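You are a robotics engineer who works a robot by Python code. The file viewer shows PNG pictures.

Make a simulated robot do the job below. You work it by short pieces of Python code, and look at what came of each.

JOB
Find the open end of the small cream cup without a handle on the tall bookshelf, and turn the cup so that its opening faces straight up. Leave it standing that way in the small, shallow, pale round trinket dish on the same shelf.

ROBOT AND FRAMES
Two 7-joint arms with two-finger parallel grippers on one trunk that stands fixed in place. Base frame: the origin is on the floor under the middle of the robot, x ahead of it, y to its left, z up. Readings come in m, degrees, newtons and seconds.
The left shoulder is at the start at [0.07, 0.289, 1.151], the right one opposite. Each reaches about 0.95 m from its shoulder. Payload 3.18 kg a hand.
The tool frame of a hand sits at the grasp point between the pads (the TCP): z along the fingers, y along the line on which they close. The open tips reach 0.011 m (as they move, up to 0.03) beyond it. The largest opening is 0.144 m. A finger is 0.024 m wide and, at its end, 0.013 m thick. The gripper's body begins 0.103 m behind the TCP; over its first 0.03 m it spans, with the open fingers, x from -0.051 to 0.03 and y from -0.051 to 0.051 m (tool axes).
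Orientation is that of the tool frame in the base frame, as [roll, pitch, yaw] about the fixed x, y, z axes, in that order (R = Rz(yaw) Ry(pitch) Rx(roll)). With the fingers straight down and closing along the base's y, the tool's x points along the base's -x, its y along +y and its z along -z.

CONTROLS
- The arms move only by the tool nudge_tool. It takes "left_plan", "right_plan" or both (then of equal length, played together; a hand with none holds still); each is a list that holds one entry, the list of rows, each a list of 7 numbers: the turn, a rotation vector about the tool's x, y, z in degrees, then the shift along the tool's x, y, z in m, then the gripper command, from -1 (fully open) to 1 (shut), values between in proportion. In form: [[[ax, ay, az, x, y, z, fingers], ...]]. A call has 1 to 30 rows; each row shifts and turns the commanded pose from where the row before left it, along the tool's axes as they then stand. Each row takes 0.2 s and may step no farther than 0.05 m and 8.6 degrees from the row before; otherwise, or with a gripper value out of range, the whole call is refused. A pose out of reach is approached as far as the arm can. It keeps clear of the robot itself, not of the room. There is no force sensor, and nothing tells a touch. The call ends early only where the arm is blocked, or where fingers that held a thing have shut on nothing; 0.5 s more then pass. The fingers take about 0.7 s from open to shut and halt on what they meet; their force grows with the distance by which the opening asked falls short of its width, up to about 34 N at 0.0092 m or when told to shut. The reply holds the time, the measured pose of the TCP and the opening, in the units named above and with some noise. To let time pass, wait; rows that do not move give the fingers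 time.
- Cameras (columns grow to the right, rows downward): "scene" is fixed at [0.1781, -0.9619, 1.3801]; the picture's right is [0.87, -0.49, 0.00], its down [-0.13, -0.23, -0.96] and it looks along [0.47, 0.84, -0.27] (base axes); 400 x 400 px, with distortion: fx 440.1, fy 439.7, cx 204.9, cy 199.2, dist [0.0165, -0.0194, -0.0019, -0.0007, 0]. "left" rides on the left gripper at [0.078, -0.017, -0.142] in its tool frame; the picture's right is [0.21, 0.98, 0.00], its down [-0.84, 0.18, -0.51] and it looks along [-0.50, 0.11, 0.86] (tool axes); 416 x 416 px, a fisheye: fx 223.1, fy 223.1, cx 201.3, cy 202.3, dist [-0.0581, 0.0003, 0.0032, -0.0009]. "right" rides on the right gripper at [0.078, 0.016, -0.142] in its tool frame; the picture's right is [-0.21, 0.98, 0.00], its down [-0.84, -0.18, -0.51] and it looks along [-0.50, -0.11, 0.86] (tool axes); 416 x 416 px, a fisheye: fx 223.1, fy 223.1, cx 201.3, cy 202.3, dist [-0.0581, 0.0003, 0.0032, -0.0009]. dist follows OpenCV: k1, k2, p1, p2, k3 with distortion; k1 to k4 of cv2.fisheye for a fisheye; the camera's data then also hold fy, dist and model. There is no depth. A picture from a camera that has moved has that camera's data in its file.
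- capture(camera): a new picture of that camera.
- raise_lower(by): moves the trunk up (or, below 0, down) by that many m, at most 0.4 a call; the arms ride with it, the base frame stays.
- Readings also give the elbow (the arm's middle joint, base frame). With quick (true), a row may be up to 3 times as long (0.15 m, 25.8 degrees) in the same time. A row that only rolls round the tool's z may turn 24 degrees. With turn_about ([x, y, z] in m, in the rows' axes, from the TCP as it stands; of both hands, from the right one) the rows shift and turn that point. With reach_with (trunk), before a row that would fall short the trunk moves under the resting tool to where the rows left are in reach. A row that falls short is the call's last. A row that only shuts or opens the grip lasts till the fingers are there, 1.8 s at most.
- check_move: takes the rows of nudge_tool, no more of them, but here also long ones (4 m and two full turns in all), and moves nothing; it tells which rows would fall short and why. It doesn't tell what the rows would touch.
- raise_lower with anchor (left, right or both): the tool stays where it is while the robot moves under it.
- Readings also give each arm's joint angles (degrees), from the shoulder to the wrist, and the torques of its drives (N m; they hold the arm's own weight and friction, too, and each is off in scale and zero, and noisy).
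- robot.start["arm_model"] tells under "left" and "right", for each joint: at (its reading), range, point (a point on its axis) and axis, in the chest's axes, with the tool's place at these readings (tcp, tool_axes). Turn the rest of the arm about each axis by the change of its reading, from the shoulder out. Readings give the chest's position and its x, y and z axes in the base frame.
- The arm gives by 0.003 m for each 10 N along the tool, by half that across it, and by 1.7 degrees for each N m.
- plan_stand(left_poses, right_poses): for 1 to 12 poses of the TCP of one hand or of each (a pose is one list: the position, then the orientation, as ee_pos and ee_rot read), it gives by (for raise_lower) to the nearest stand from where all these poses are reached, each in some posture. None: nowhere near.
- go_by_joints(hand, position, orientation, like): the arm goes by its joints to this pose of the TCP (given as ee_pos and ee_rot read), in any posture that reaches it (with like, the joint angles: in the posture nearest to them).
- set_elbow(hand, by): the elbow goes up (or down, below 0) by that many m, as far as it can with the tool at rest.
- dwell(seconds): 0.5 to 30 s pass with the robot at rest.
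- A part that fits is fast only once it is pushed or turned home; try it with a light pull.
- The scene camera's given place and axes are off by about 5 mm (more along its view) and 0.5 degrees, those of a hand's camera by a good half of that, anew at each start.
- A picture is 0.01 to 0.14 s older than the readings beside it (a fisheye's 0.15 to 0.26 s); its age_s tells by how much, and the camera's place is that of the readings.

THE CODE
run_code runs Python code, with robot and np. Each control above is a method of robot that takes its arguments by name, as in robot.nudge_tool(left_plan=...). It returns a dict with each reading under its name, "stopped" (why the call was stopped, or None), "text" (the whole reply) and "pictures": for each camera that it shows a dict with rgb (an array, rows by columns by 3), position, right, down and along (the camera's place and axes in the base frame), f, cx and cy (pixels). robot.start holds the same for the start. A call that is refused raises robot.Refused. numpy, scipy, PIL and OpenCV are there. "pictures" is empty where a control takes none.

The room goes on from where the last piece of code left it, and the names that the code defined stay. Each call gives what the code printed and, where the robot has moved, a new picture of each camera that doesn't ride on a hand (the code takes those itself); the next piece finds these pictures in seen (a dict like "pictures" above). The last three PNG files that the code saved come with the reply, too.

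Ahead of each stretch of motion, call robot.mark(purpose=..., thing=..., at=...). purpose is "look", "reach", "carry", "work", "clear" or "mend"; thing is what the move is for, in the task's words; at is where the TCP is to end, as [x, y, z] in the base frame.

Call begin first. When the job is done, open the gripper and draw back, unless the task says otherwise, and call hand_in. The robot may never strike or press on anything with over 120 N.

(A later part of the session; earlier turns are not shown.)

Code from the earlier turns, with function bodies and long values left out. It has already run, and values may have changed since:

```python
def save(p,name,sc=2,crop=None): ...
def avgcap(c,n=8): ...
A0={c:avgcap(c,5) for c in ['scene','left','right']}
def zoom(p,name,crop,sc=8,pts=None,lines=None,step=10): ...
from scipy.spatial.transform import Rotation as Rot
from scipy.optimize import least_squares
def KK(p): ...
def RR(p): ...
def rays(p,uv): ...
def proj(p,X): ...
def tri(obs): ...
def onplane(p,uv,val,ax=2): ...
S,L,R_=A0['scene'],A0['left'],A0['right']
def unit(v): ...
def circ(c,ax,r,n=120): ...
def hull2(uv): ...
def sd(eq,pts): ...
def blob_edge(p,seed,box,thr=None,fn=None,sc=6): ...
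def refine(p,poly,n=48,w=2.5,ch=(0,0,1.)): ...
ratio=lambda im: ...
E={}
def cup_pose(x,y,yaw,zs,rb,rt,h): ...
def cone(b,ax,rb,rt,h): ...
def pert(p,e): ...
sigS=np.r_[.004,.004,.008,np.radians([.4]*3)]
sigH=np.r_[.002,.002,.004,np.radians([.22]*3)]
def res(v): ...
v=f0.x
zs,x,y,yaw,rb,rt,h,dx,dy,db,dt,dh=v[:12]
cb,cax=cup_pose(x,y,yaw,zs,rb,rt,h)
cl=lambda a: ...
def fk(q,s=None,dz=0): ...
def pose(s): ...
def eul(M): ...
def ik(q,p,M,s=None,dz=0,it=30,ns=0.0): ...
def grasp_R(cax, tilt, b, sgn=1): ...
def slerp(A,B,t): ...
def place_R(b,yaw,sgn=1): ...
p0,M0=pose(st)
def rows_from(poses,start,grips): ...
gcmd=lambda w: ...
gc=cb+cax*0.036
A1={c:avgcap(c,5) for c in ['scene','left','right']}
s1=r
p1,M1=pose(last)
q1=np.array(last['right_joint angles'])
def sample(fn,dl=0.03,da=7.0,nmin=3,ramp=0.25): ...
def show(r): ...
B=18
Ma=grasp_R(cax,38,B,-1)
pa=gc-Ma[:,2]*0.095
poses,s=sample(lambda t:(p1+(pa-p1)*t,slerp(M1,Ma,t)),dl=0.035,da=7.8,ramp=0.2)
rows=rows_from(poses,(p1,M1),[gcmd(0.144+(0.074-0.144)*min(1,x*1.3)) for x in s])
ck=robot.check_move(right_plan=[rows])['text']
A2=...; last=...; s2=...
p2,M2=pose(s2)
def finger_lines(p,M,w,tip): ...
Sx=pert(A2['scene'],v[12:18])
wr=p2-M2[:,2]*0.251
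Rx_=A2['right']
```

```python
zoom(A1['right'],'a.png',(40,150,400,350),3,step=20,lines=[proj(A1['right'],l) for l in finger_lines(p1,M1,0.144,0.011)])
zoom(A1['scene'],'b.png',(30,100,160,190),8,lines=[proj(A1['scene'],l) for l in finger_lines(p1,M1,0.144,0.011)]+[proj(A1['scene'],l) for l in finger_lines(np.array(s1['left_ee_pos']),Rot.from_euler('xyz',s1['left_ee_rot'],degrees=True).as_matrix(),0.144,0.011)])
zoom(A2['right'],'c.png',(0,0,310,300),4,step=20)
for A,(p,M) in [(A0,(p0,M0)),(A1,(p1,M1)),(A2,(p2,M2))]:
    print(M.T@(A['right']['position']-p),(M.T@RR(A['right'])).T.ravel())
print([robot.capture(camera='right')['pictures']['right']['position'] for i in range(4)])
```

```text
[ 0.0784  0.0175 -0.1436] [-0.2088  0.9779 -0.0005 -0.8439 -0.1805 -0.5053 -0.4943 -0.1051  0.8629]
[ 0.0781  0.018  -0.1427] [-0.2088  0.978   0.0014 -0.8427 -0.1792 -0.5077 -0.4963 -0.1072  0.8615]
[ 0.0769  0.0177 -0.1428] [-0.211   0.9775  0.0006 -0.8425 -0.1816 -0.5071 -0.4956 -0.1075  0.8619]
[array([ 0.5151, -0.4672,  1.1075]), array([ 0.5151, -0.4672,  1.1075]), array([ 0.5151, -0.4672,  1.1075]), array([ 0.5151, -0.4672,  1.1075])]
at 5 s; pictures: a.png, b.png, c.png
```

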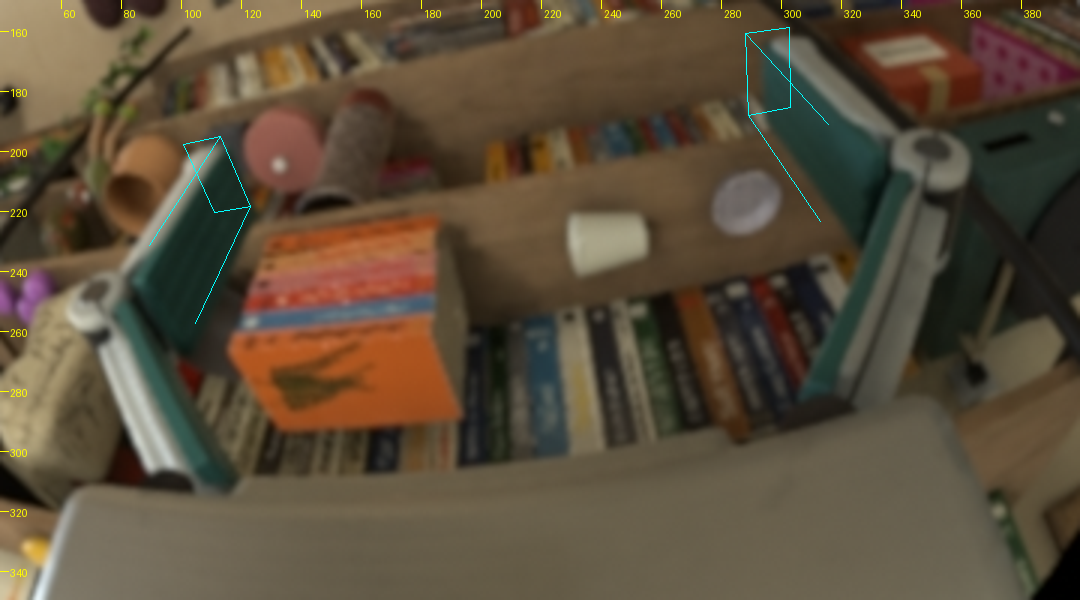

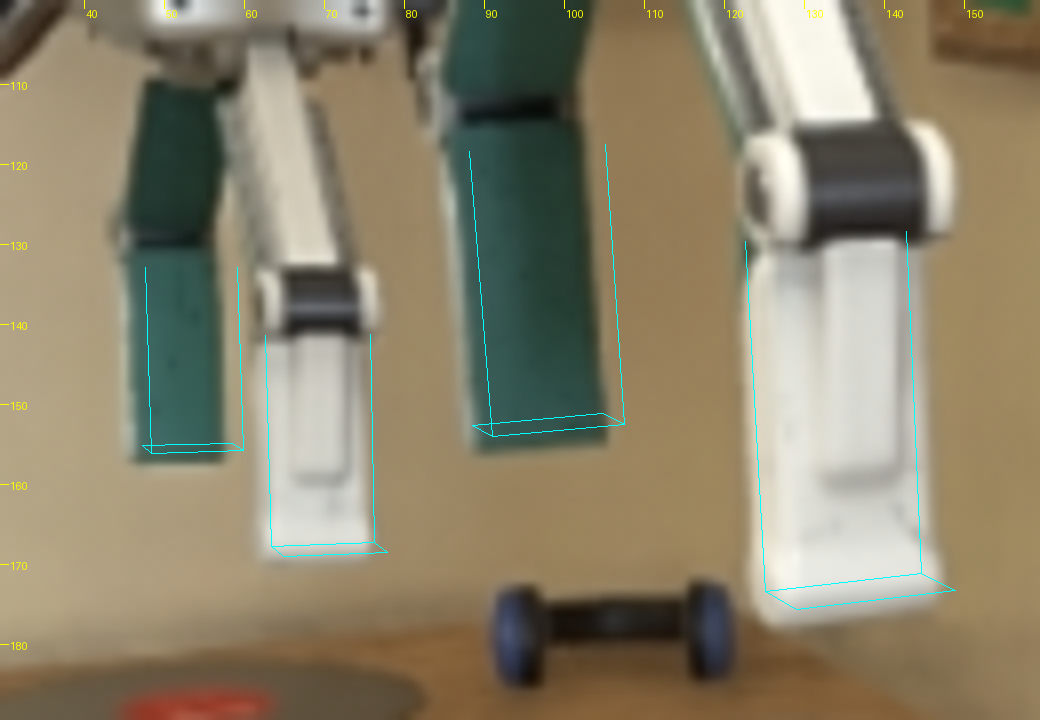

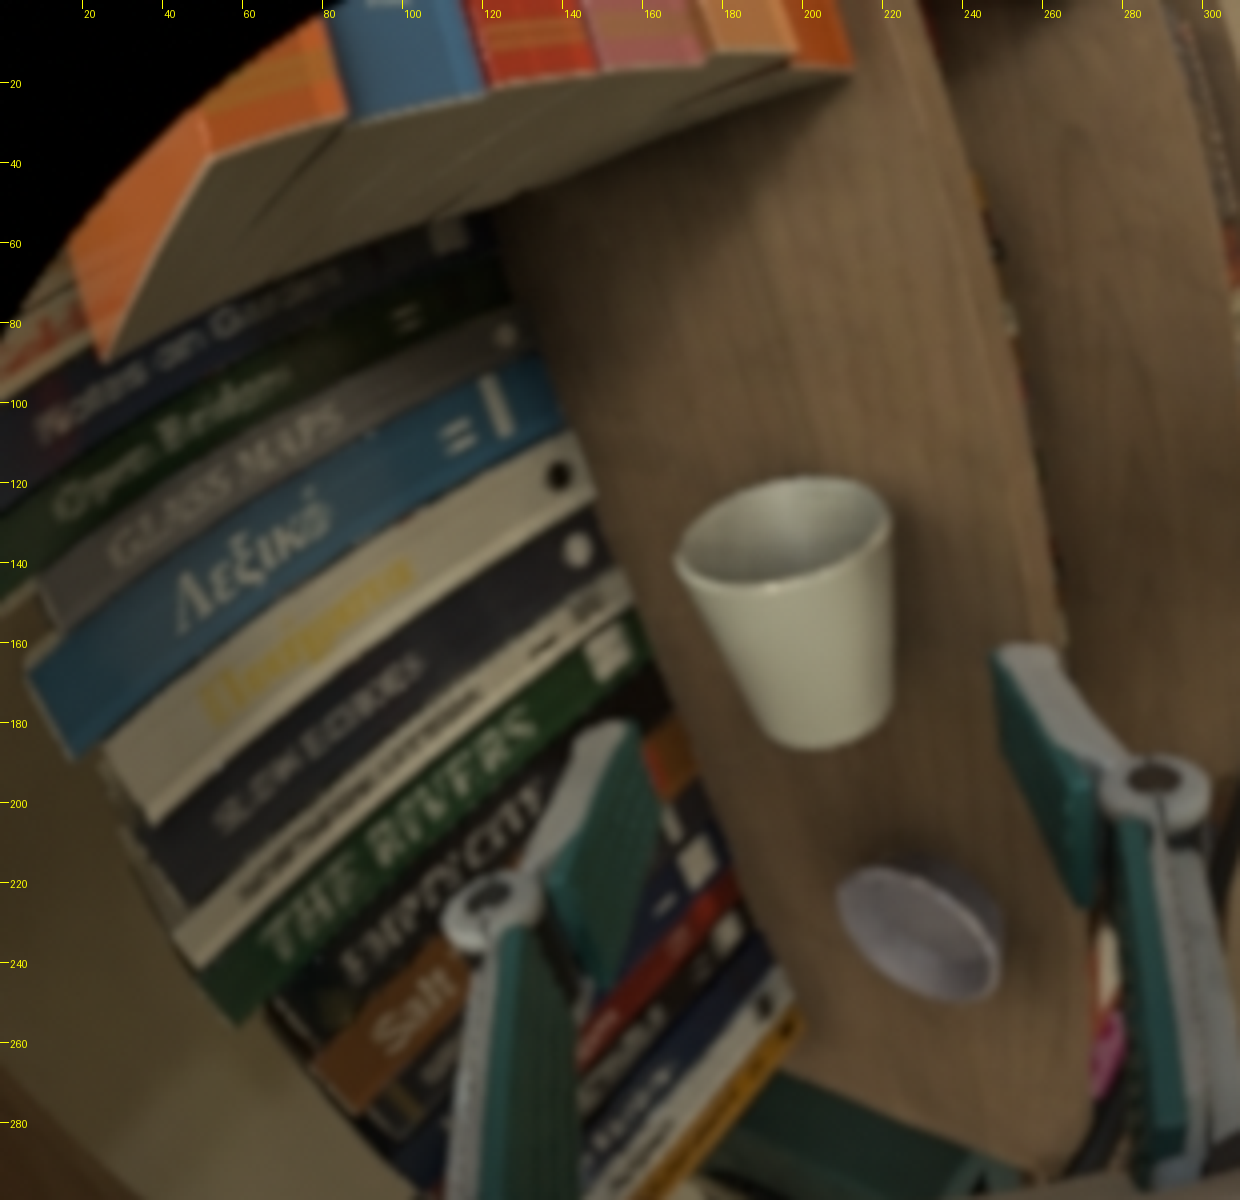

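```python
V={'S':('S',S),'R0':('R',A0['right']),'R1':('R',A1['right']),'R2':('R',A2['right']),'L0':('L',A0['left']),'L1':('L',A1['left'])}
EC={'S':E['cS'],'R0':E['cR']}
EC['R1']=refine(A1['right'],hull2(blob_edge(A1['right'],(240,230),(222,214,262,246),80))[0],w=1.5)
EC['R2']=refine(A2['right'],hull2(blob_edge(A2['right'],(200,165),(163,112,230,192),66))[0],w=1.5,n=72)
# dish: rim points (outer edge) and foot points, read off the enlargements
zz=lambda pts,crop,sc:np.array(pts,float)/sc-.5+crop[:2]
RIM={'S':zz([(136,203),(148,176),(185,151),(225,140),(262,137),(310,143),(360,162),(388,185),(397,207),(385,233),(345,255),(300,265),(260,267),(215,262),(170,244),(145,225)],(200,265),8),
     'R2':zz([(168,275),(190,235),(240,205),(300,195),(360,206),(430,232),(500,272),(560,320),(615,385),(650,450),(661,510),(650,570),(610,603),(550,613),(480,605),(400,578),(320,532),(250,470),(200,400),(174,330)],(195,200),12)}
FOOT={'S':zz([(165,280),(195,301),(230,310),(265,313),(310,308),(345,294),(372,272)],(200,265),8),
      'R2':zz([(350,166),(420,160),(490,182),(560,222),(620,275),(660,335),(675,390)],(195,200),12)}
ED={'R0':E['dR'],'L0':E['dL']}
ED['R1']=refine(A1['right'],hull2(blob_edge(A1['right'],(289,217),(272,202,302,232),0.78,ratio))[0],w=1.,n=24)
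ED['L1']=refine(A1['left'],hull2(blob_edge(A1['left'],(109,241),(92,226,127,257),0.72,ratio))[0],w=1.,n=24)
ED['R0']=ED['R0'][::2]; ED['L0']=ED['L0'][::2]
TP=[{'S':(316.5,292.5),'R0':(186,236.5),'R1':(184.5,254),'R2':(52.5,39),'L0':(21,212.5)},
    {'S':(368,277),'R0':(194.5,269.5),'R1':(193.5,289),'R2':(25.5,90.5),'L0':(27.5,241.5)},
    {'S':(309.5,377.5),'R0':(188,207.5),'R1':(186,221.5),'R2':(213,17.5),'L0':(45,187.5)},
    {'S':(307,299.5),'R0':(249.2,238.5),'R2':(151.3,162.5),'L0':(87.5,238.8)},
    {'S':(274.7,279),'R0':(279.6,232.7),'R2':(173.7,215),'L0':(117.6,246.4)},
    {'S':(262.8,272),'R0':(293,230.2),'R2':(181.3,232.7),'L0':(132,250.4)},
    {'R0':(227.8,240.8),'R2':(139.3,118.3)},{'R0':(237,240.3),'R2':(143.8,137),'L0':(79,236)},
    {'S':(242,261.5),'R2':(196.5,256),'L0':(157,253.5)},{'S':(248.5,263),'R0':(306.8,226.2),'R2':(190.7,250.7),'L0':(147.8,253)}]
TP0=np.array([tri([(V[k][1],uv) for k,uv in t.items()])[0] for t in TP])
mt=np.array([.078,.016,-.142]); mR=np.mean([M.T@RR(A['right']) for A,M in [(A0,M0),(A1,M1),(A2,M2)]],0); mR=Rot.from_matrix(mR).as_matrix()
mt=np.mean([M.T@(A['right']['position']-p) for A,(p,M) in [(A0,(p0,M0)),(A1,(p1,M1)),(A2,(p2,M2))]],0)
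TC=dict(A0['right']); TC['position']=mt; TC['right'],TC['down'],TC['along']=mR.T
def toolpose(pic): M=RR(pic)@mR.T; return pic['position']-M@mt,M
SYM=[((121.5,224.3),(288,194.5)),((71.5,246.5),(349.7,198.7)),((158,181),(247.8,162.5)),((114,198.5),(294,166)),((150,246.5),(270.5,226.5))]
SYM0=np.array([[.014,.052,-.03],[.014,.087,-.047],[.012,.037,.026],[.012,.072,.011],[-.012,.037,-.028]])
print(proj(TC,SYM0))
pl1,Ml1=np.array(s1['left_ee_pos']),Rot.from_euler('xyz',s1['left_ee_rot'],degrees=True).as_matrix()
SF=[(p1+M1@[0,.072,.011],(97,155.4)),(pl1+Ml1@[0,.072,.011],(51.7,157.2)),(p0+M0@[0,.072,.011],(96.3,104)),(p1+M1@[0,-.079,.011],(135.5,176)),(pl1+Ml1@[0,-.079,.011],(68.7,168.7)),(p0+M0@[0,-.079,.011],(135.7,111.5))]
def res2(v,parts=False):
    zs,x,y,yaw,rb,rt,h,dx,dy,db,dt,dh=v[:12]
    e={'S':v[12:18],'R':v[18:24],'L':v[24:30]}; cams={k:pert(p,e[c]) for k,(c,p) in V.items()}
    X=v[30:30+TP0.size].reshape(-1,3); Y=v[30+TP0.size:30+TP0.size+15].reshape(-1,3)
    b,ax=cup_pose(x,y,yaw,zs,rb,rt,h); C=cone(b,ax,rb,rt,h); D=cone([dx,dy,zs],[0,0,1],db,dt,dh)
    r={}
    for k,p in EC.items(): r['c'+k]=sd(hull2(proj(cams[k],C))[1],p)/1.0
    for k,p in ED.items(): r['d'+k]=sd(hull2(proj(cams[k],D))[1],p)/1.2
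    for k,p in RIM.items(): r['rim'+k]=sd(hull2(proj(cams[k],D[120:]))[1],p)/0.8
    for k,p in FOOT.items(): r['foot'+k]=sd(hull2(proj(cams[k],D[:120]))[1],p)/0.8
    r['tp']=np.concatenate([(proj(cams[k],X[i])[0]-uv)/0.7 for i,t in enumerate(TP) for k,uv in t.items()])
    tc=pert(TC,e['R']); r['sym']=np.r_[(proj(tc,Y*[1,-1,1])-[s[0] for s in SYM]).ravel(),(proj(tc,Y)-[s[1] for s in SYM]).ravel()]/0.8
    r['symp']=((Y-SYM0)/np.array([[.003,.01,.01],[.003,.01,.01],[.001,.002,.003],[.001,.002,.001],[.001,.002,.01]])).ravel()
    r['sf']=np.concatenate([(proj(cams['S'],a)[0]-uv)/1.0 for a,uv in SF])
    r['zs']=np.array([(X[2,2]-zs)/0.001])
    r['pr']=np.r_[v[12:18]/sigS,v[18:24]/sigH,v[24:30]/sigH]
    return r if parts else np.concatenate(list(r.values()))
w0=np.r_[v[:9],.028,.036,.018,np.zeros(18),TP0.ravel(),SYM0.ravel()]
f2=least_squares(res2,w0,x_scale=0.003,loss='soft_l1',max_nfev=40); w=f2.x
print(w[:12],np.degrees(w[3])); print(w[12:30].reshape(3,6)); print(np.sqrt(np.diag(np.linalg.inv(f2.jac.T@f2.jac)))[:12])
print(w[30:].reshape(-1,3)); print({k:round(float(np.sqrt(np.mean(x**2))),2) for k,x in res2(w,True).items()})
zs,x,y,yaw,rb,rt,h,dx,dy,db,dt,dh=w[:12]; cb,cax=cup_pose(x,y,yaw,zs,rb,rt,h); print(cb,cax)
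eS,eR,eL=w[12:18],w[18:24],w[24:30]
mods=lambda:[circ(cb,cax,rb),circ(cb+cax*h,cax,rt),circ([dx,dy,zs],[0,0,1],db),circ([dx,dy,zs+dh],[0,0,1],dt)]
Sx=pert(A2['scene'],eS); Rx_=pert(A2['right'],eR)
zoom(A2['scene'],'a.png',(150,150,320,345),5,pts=proj(Sx,[wr]),lines=[proj(Sx,l) for l in finger_lines(p2,M2,0.074,0.028)]+[cl(proj(Sx,c)) for c in mods()+[circ(wr,wr-Sx['position'],0.055)]])
zoom(Rx_,'b.png',(110,100,310,270),5,lines=[proj(Rx_,l) for l in finger_lines(p2,M2,0.074,0.028)]+[cl(proj(Rx_,c)) for c in mods()])
print('edge',onplane(Sx,[(179,269),(225,310),(300,375)],zs),onplane(Rx_,[(243,45),(256,105),(264,150)],zs))
```

```text
[[280.5008 185.9545]
 [342.4332 189.4478]
 [241.6465 160.8024]
 [287.9327 160.3927]
 [258.9941 223.5762]]
[ 0.9133  0.6818 -0.3314 -1.7292  0.0213  0.0293  0.0634  0.6734 -0.2201  0.0289  0.0373  0.0175] -99.07869472366797
[[-0.002  -0.0004  0.0013  0.0073  0.0061 -0.0075]
 [-0.0037 -0.0038 -0.0025 -0.0122  0.0018 -0.0005]
 [ 0.0006 -0.0009  0.0001  0.0017  0.0062 -0.0018]]
[0.0019 0.0014 0.0013 0.0109 0.0003 0.0003 0.0007 0.0012 0.0015 0.001  0.0003 0.001 ]
[[ 0.6278 -0.5146  1.0669]
 [ 0.7416 -0.5161  1.0687]
 [ 0.6312 -0.5133  0.9139]
 [ 0.7808 -0.3404  0.9364]
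 [ 0.7837 -0.2288  0.9352]
 [ 0.7882 -0.1777  0.9328]
 [ 0.7793 -0.4115  0.9288]
 [ 0.7854 -0.3805  0.9291]
 [ 0.7849 -0.0936  0.9266]
 [ 0.7837 -0.1234  0.9345]
 [ 0.0123  0.0532 -0.0331]
 [ 0.0123  0.0892 -0.0504]
 [ 0.0118  0.0385  0.0262]
 [ 0.0111  0.0746  0.0101]
 [-0.0118  0.0418 -0.0302]]
{'cS': 0.18, 'cR0': 0.32, 'cR1': 0.39, 'cR2': 0.23, 'dR0': 0.26, 'dL0': 0.41, 'dR1': 0.42, 'dL1': 0.58, 'rimS': 0.46, 'rimR2': 0.53, 'footS': 0.67, 'footR2': 0.49, 'tp': 1.15, 'sym': 0.67, 'symp': 0.85, 'sf': 0.98, 'zs': 0.68, 'pr': 1.16}
[ 0.6818 -0.3314  0.9344] [-0.1565 -0.9796  0.1262]
edge [[ 0.6354 -0.0296  0.9133]
 [ 0.6279 -0.2613  0.9133]
 [ 0.6234 -0.4994  0.9133]] [[ 0.6093 -0.4766  0.9133]
 [ 0.6098 -0.4133  0.9133]
 [ 0.6087 -0.3621  0.9133]]
at 5 s; pictures: a.png, b.png
```

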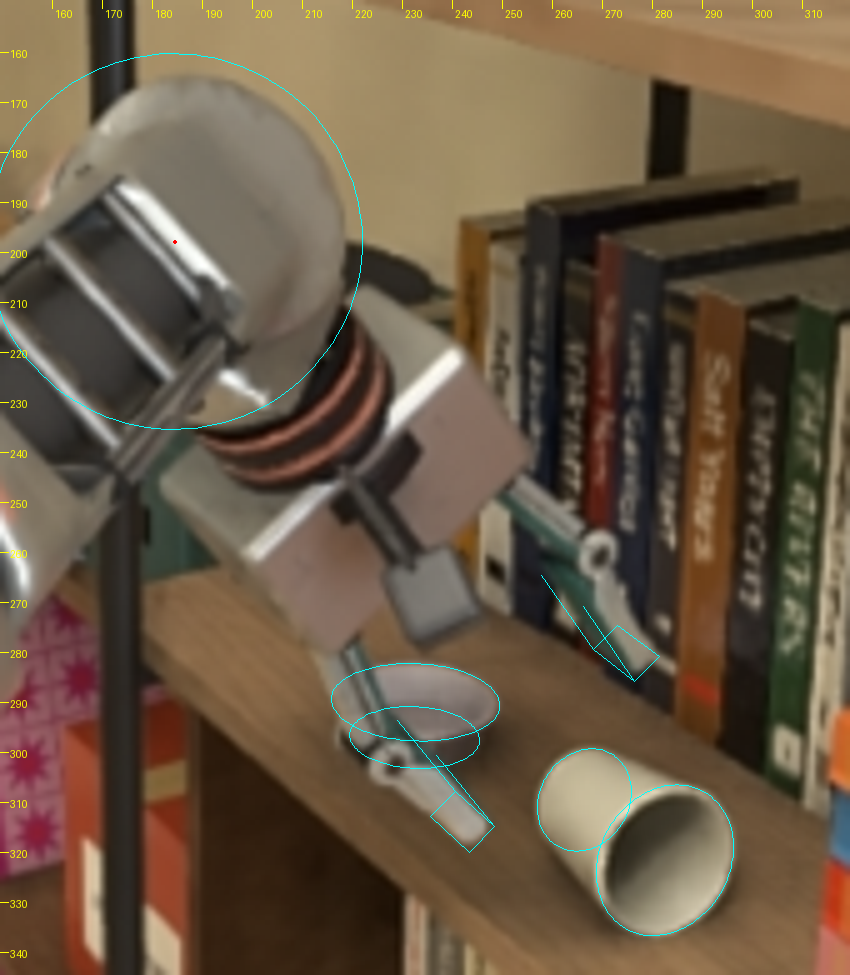

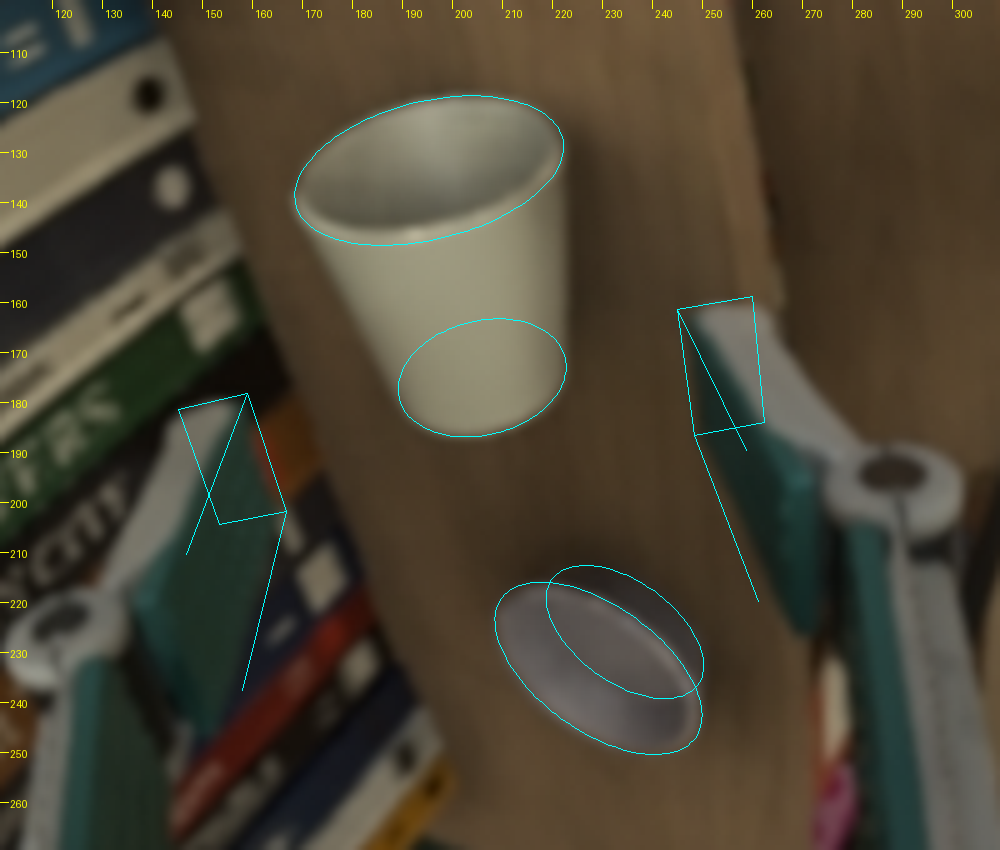

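```python
print('upper',onplane(Sx,[(180,138),(280,165),(399,196)],0.618,0))
def tipz(wd): return 0.03-0.019*(max(0,wd-0.04)/0.104)**2
def fpts(p,M,wd):
    t=tipz(wd); c=[[xx,sg*(wd/2+yy),t-z_] for sg in (1,-1) for xx in (-.012,0,.012) for yy in (0,.013) for z_ in (0,.01,.02,.04)]
    return p+np.array(c)@M.T
def cupdist(P,b,a):
    s=(P-b)@a; r=np.linalg.norm(P-b-s[:,None]*a,axis=1); return np.max([r-(rb+(rt-rb)*s/h),-s,s-h],0)
def boxd(P,lo,hi): P=np.atleast_2d(P); return np.linalg.norm(np.maximum(0,np.maximum(np.array(lo)-P,P-np.array(hi))),axis=1).min()
BODY=np.array([[xx,yy,z_] for xx in (-.051,.035) for yy in (-.051,.051) for z_ in (-.103,-.135,-.17)])
def clear(p,M,wd):
    W_=p-M[:,2]*.251; cam=p+M@[.082,.017,-.15]; body=p+BODY@M.T; F=fpts(p,M,wd)
    stack=([.622,-.7,.9],[.75,-.512,1.07]); up=([.612,-1.3,1.247],[1,0,1.27]); low=([.612,-1.3,.89],[1,0,zs])
    return dict(f_shelf=F[:,2].min()-zs,w_up=boxd(W_,*up)-.055,w_stack=boxd(W_,*stack)-.055,cam_stack=boxd(cam,*stack)-.022,body_stack=boxd(body,*stack),body_shelf=boxd(body,*low),f_books=.775-F[:,0].max())
fmt=lambda d:{k:round(float(x),4) for k,x in d.items()}
B=18; TL=18; gc=cb+cax*0.035
Mg=grasp_R(cax,TL,B,-1); pg=gc-Mg[:,2]*0.0225
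p2,M2=pose(last); print(toolpose(A2['right'])[0]-p2)
off0=M2.T@(p2-gc); off1=Mg.T@(pg-gc)
def appr(t):
    M=slerp(M2,Mg,t); return gc+M@(off0+(off1-off0)*t),M
poses,s=sample(appr,dl=0.016,da=4,ramp=0.35)
wds=[0.074+(0.069-0.074)*min(1,2*t) for t in s]
for (p,M),wd in zip(poses,wds): print(p,fmt(clear(p,M,wd)),round(cupdist(fpts(p,M,wd),cb,cax).min(),4))
rows=rows_from(poses,(p2,M2),[gcmd(0.069)]*len(poses)); print(robot.check_move(right_plan=[rows])['text'])
```

```text
upper [[ 0.618  -0.0747  1.2529]
 [ 0.618  -0.426   1.2513]
 [ 0.618  -0.6423  1.2513]]
[0.0002 0.0009 0.0001]
[ 0.6154 -0.3741  1.0145] {'f_shelf': 0.0477, 'w_up': 0.0961, 'w_stack': 0.1829, 'cam_stack': 0.0997, 'body_stack': 0.1058, 'body_shelf': 0.1772, 'f_books': 0.1025} 0.0423
[ 0.6226 -0.3736  1.0103] {'f_shelf': 0.0445, 'w_up': 0.0824, 'w_stack': 0.1745, 'cam_stack': 0.0906, 'body_stack': 0.1018, 'body_shelf': 0.1717, 'f_books': 0.0955} 0.0359
[ 0.634  -0.3728  1.0025] {'f_shelf': 0.0384, 'w_up': 0.0605, 'w_stack': 0.1609, 'cam_stack': 0.0758, 'body_stack': 0.0972, 'body_shelf': 0.1626, 'f_books': 0.0848} 0.0257
[ 0.6457 -0.3718  0.9923] {'f_shelf': 0.0301, 'w_up': 0.0374, 'w_stack': 0.1462, 'cam_stack': 0.0598, 'body_stack': 0.0933, 'body_shelf': 0.1521, 'f_books': 0.0739} 0.0154
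[ 0.656  -0.3708  0.9806] {'f_shelf': 0.0205, 'w_up': 0.0178, 'w_stack': 0.1323, 'cam_stack': 0.0452, 'body_stack': 0.09, 'body_shelf': 0.1414, 'f_books': 0.0636} 0.0086
[ 0.6638 -0.3698  0.9694] {'f_shelf': 0.0112, 'w_up': 0.0059, 'w_stack': 0.1211, 'cam_stack': 0.0341, 'body_stack': 0.0884, 'body_shelf': 0.1319, 'f_books': 0.0561} 0.0068
[ 0.6679 -0.3691  0.9623] {'f_shelf': 0.0053, 'w_up': 0.0025, 'w_stack': 0.1148, 'cam_stack': 0.0288, 'body_stack': 0.0882, 'body_shelf': 0.1261, 'f_books': 0.0523} 0.0071
[ 0.6691 -0.3689  0.9598] {'f_shelf': 0.0033, 'w_up': 0.0021, 'w_stack': 0.1128, 'cam_stack': 0.0274, 'body_stack': 0.0875, 'body_shelf': 0.1242, 'f_books': 0.0511} 0.0072
every row is in reach
at 5 s; pictures: scene
```

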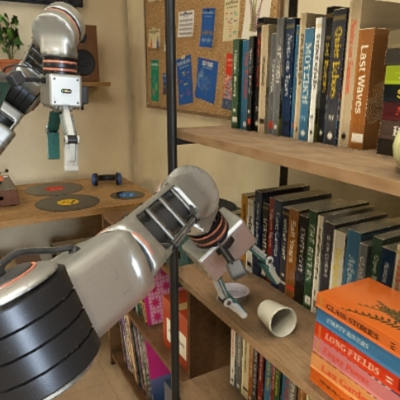

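```python
for TL,B,bo in [(20,20,.024),(21,20,.0245),(22,20,.025),(20,23,.025),(22,18,.0245)]:
    Mg=grasp_R(cax,TL,B,-1); pg=gc-Mg[:,2]*bo
    print(TL,B,bo,fmt(clear(pg,Mg,0.067)),round(clear(pg,Mg,0.053)['f_shelf'],4))
zoom(A2['scene'],'a.png',(215,265,295,335),12)
```

```text
20 20 0.024 {'f_shelf': 0.003, 'w_up': 0.0095, 'w_stack': 0.1071, 'cam_stack': 0.0242, 'body_stack': 0.0829, 'body_shelf': 0.1216, 'f_books': 0.0531} 0.0045
21 20 0.0245 {'f_shelf': 0.0028, 'w_up': 0.0127, 'w_stack': 0.1078, 'cam_stack': 0.0255, 'body_stack': 0.0833, 'body_shelf': 0.121, 'f_books': 0.0536} 0.0044
22 20 0.025 {'f_shelf': 0.0025, 'w_up': 0.0162, 'w_stack': 0.1084, 'cam_stack': 0.027, 'body_stack': 0.0837, 'body_shelf': 0.1204, 'f_books': 0.054} 0.0042
20 23 0.025 {'f_shelf': 0.0034, 'w_up': 0.0119, 'w_stack': 0.0973, 'cam_stack': 0.0167, 'body_stack': 0.0745, 'body_shelf': 0.1194, 'f_books': 0.0537} 0.0049
22 18 0.0245 {'f_shelf': 0.0024, 'w_up': 0.0149, 'w_stack': 0.1152, 'cam_stack': 0.0322, 'body_stack': 0.0893, 'body_shelf': 0.1219, 'f_books': 0.0537} 0.0041
at 5 s; pictures: a.png
```

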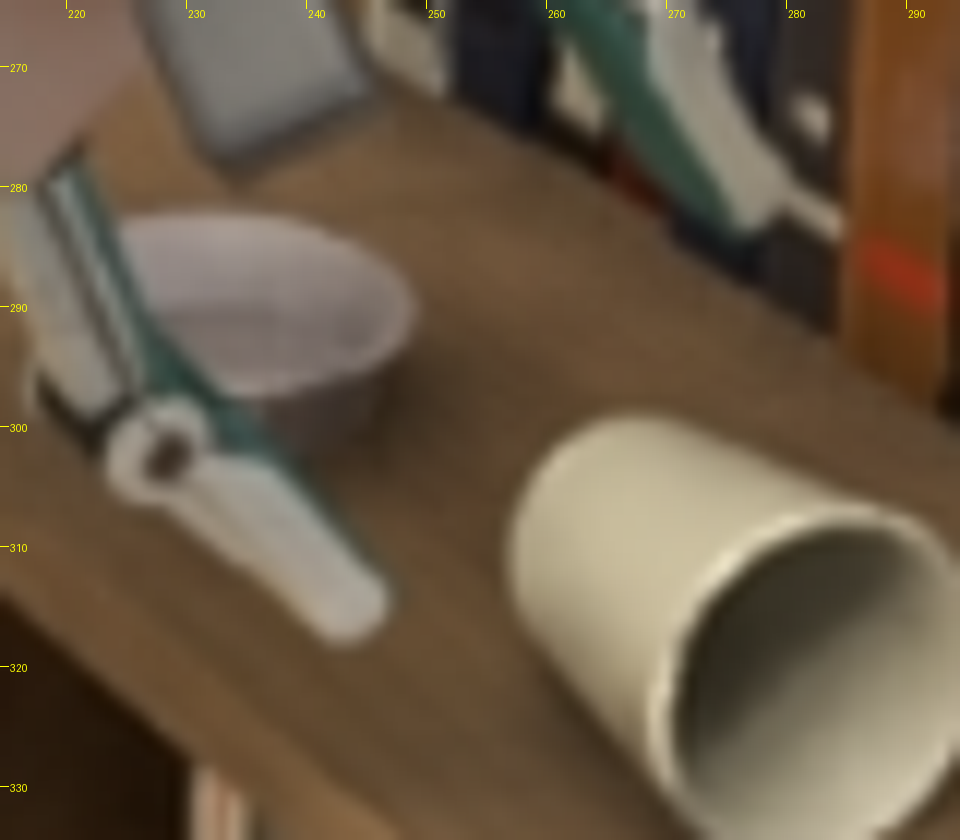

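```python
TL,B,bo=20,20,.024
Mg=grasp_R(cax,TL,B,-1); pg=gc-Mg[:,2]*bo; off1=Mg.T@(pg-gc)
poses,s=sample(appr,dl=0.016,da=4,ramp=0.35)
print(min(cupdist(fpts(p,M,0.067),cb,cax).min() for p,M in poses),min(clear(p,M,.067)['w_up'] for p,M in poses))
rows=rows_from(poses,(p2,M2),[gcmd(0.067)]*len(poses))
robot.mark(purpose="reach",thing="small cream cup",at=[float(x) for x in pg])
last=robot.nudge_tool(right_plan=[rows]); show(last); s3=last; print(pg,eul(Mg))
A3={c:avgcap(c,6) for c in ['scene','right']}; p3,M3=pose(s3); print(toolpose(A3['right'])[0])
Sx=pert(A3['scene'],eS); Rx_=pert(A3['right'],eR)
zoom(A3['scene'],'a.png',(205,245,325,355),8,lines=[proj(Sx,l) for l in finger_lines(p3,M3,0.067,0.0285)])
zoom(Rx_,'b.png',(110,100,310,290),5,lines=[proj(Rx_,l) for l in finger_lines(p3,M3,0.067,0.0285)]+[cl(proj(Rx_,c)) for c in mods()])
save(A3['scene'],'c.png')
```

```text
0.005754205906719583 0.009465596994397966
time: 7.3
right_ee_pos: [0.6669, -0.3695, 0.961]
right_ee_rot: [-160.0, 11.5, -92.3]
right_gripper_width: 0.0672
right_joint angles: [-29.5, 123.9, 49.6, 99.6, -91.6, 72.7, 109.1]
right_joint torques: [24.67, 5.7, 12.66, -3.26, -0.18, -0.42, 0.15]
right_elbow: [0.287, -0.576, 1.2132]
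right joints allow a turn about the tool's z of: [60.0, -280.0]
trunk travel left (down, up): [-0.157, 0.212]
chest position: [0.0911, 0.0006, 1.0793]
chest axes: [[0.957, 0.0, -0.2902], [0.0, 1.0, 0.0], [0.2902, 0.0, 0.957]] | stopped: None
[ 0.6678 -0.3699  0.9608] [-159.7391   11.5493  -92.2215]
[ 0.6665 -0.3683  0.9609]
at 7 s; pictures: scene, a.png, b.png, c.png
```

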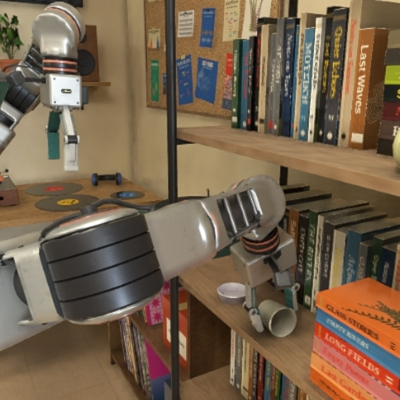

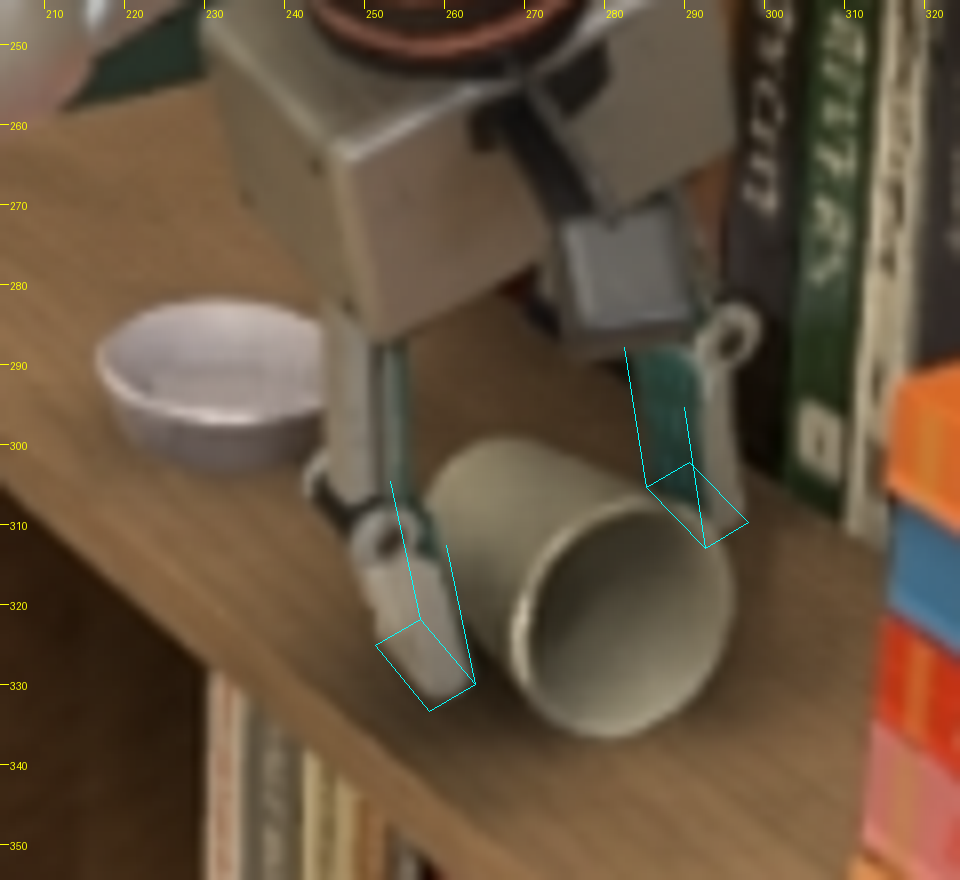

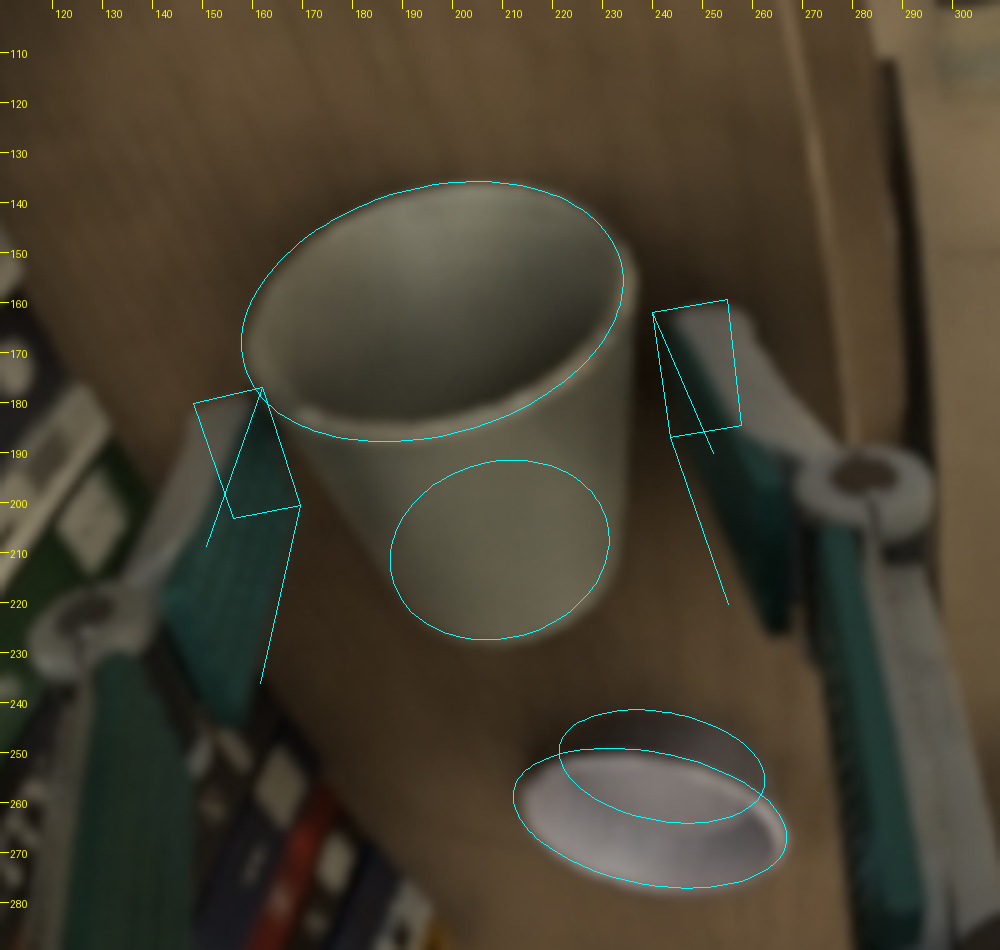

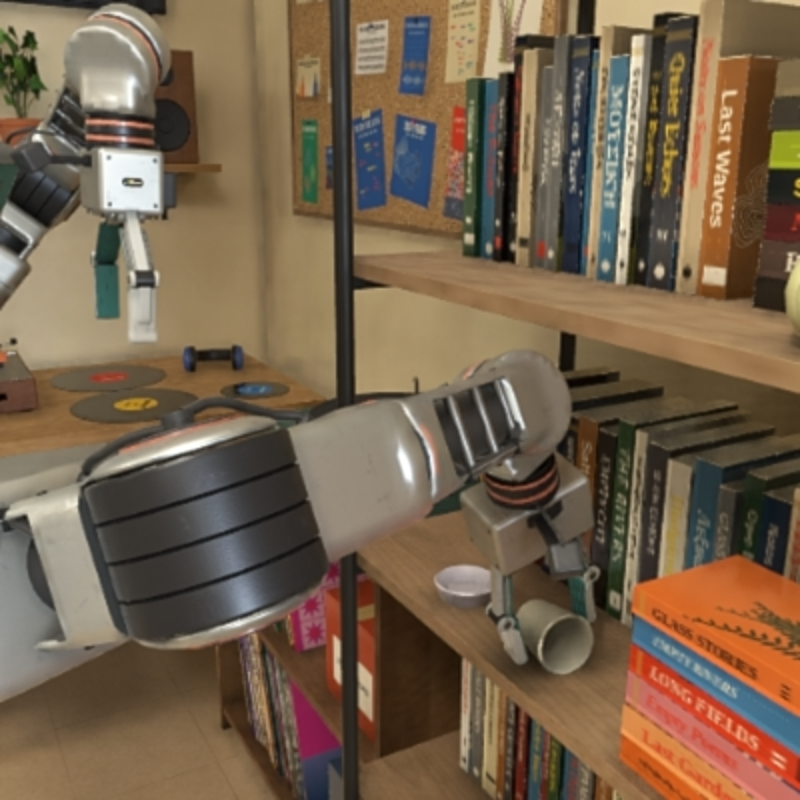

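```python
R3=A3['right']; Rx_=pert(R3,eR)
e3=refine(R3,hull2(proj(Rx_,cone(cb,cax,rb,rt,h)))[0]+[2,0.5],w=2.5,n=72,ch=(0,.5,.5))
e3=e3[~((e3[:,0]<170)&(e3[:,1]>172))]
V['R3']=('R',R3); EC['R3']=e3
RIM['R3']=refine(R3,hull2(proj(Rx_,circ([dx,dy,zs+dh],[0,0,1],dt)))[0]+[1,1],w=2,n=24)
f3=least_squares(res2,w,x_scale=0.003,loss='soft_l1',max_nfev=30); w=f3.x
print(w[:12],np.degrees(w[3])); print(w[12:30].reshape(3,6)); print(w[-15:].reshape(-1,3)); print({k:round(float(np.sqrt(np.mean(x**2))),2) for k,x in res2(w,True).items()})
zs,x,y,yaw,rb,rt,h,dx,dy,db,dt,dh=w[:12]; cb,cax=cup_pose(x,y,yaw,zs,rb,rt,h); eS,eR,eL=w[12:18],w[18:24],w[24:30]
pt,Mt=toolpose(R3); bt=Mt.T@(cb-pt); at_=Mt.T@cax; print('cup in tool',bt,at_)
for xx in (-.012,0,.012): s_=(xx-bt[0])/at_[0]; print(round(s_,4),bt+s_*at_)
print(fmt(clear(pt,Mt,0.067)))
Rx_=pert(R3,eR); zoom(Rx_,'b.png',(110,100,310,290),5,pts=np.r_[e3,RIM['R3']],lines=[cl(proj(Rx_,c)) for c in mods()])
print(onplane(Rx_,[(267,100),(274,140),(279,180)],zs))
```

```text
[ 0.9175  0.6787 -0.3342 -1.7334  0.0212  0.029   0.0619  0.6714 -0.2227  0.0296  0.0367  0.0167] -99.31512280998706
[[-0.0034 -0.0006  0.0055  0.0079  0.0073 -0.0085]
 [-0.0036 -0.0033 -0.0031 -0.0125 -0.0008 -0.0012]
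 [-0.0003 -0.001   0.0007  0.0017  0.0025 -0.0007]]
[[ 0.0131  0.0526 -0.0352]
 [ 0.0131  0.0881 -0.0523]
 [ 0.0118  0.0385  0.0255]
 [ 0.0107  0.0745  0.0099]
 [-0.0116  0.0417 -0.0313]]
{'cS': 0.2, 'cR0': 0.37, 'cR1': 0.41, 'cR2': 0.33, 'cR3': 0.5, 'dR0': 0.28, 'dL0': 0.4, 'dR1': 0.39, 'dL1': 0.62, 'rimS': 0.44, 'rimR2': 0.7, 'rimR3': 0.44, 'footS': 0.61, 'footR2': 0.56, 'tp': 1.14, 'sym': 0.76, 'symp': 0.88, 'sf': 1.06, 'zs': 0.44, 'pr': 1.14}
cup in tool [-0.0294 -0.0004  0.0307] [ 0.94    0.0067 -0.3411]
0.0185 [-0.012  -0.0003  0.0243]
0.0313 [ 0.     -0.0002  0.02  ]
0.044 [ 0.012  -0.0001  0.0156]
{'f_shelf': -0.0011, 'w_up': 0.0093, 'w_stack': 0.1085, 'cam_stack': 0.0259, 'body_stack': 0.0845, 'body_shelf': 0.1181, 'f_books': 0.0544}
[[ 0.6139 -0.4224  0.9175]
 [ 0.6144 -0.3887  0.9175]
 [ 0.6148 -0.3483  0.9175]]
at 7 s; pictures: b.png
```

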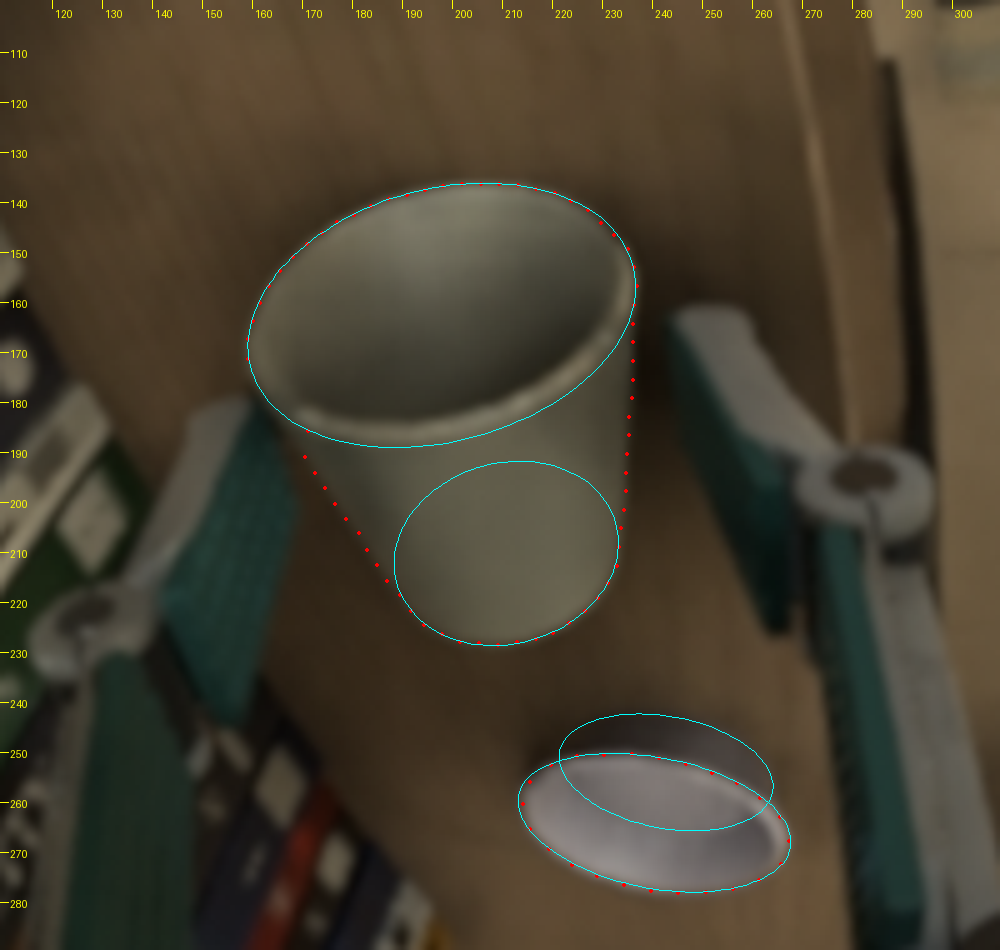

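```python
G=gcmd(0.045)
robot.mark(purpose="reach",thing="small cream cup",at=[float(x) for x in p3+cax*0.003])
last=robot.nudge_tool(right_plan=[[[0,0,0,0.003,0,-0.0008,gcmd(0.063)],[0,0,0,0,0,0,G]]]); show(last); s4=last
A4={c:avgcap(c,6) for c in ['scene','right']}; p4,M4=pose(s4)
Sx=pert(A4['scene'],eS); Rx_=pert(A4['right'],eR)
zoom(A4['scene'],'a.png',(205,245,325,355),8)
zoom(Rx_,'b.png',(110,100,310,290),5,lines=[cl(proj(Rx_,c)) for c in mods()])
```

```text
time: 8.6
right_ee_pos: [0.6681, -0.3732, 0.961]
right_ee_rot: [-160.0, 11.5, -92.4]
right_gripper_width: 0.0542
right_joint angles: [-29.4, 123.7, 49.4, 99.5, -91.5, 72.8, 108.7]
right_joint torques: [25.49, 5.6, 12.69, -3.15, -0.2, -0.31, 0.12]
right_elbow: [0.2829, -0.5794, 1.2103]
right joints allow a turn about the tool's z of: [60.0, -280.0]
trunk travel left (down, up): [-0.157, 0.212]
chest position: [0.0912, 0.0006, 1.0792]
chest axes: [[0.9569, 0.0, -0.2904], [0.0, 1.0, 0.0], [0.2904, 0.0, 0.9569]] | stopped: None
at 9 s; pictures: scene, a.png, b.png
```

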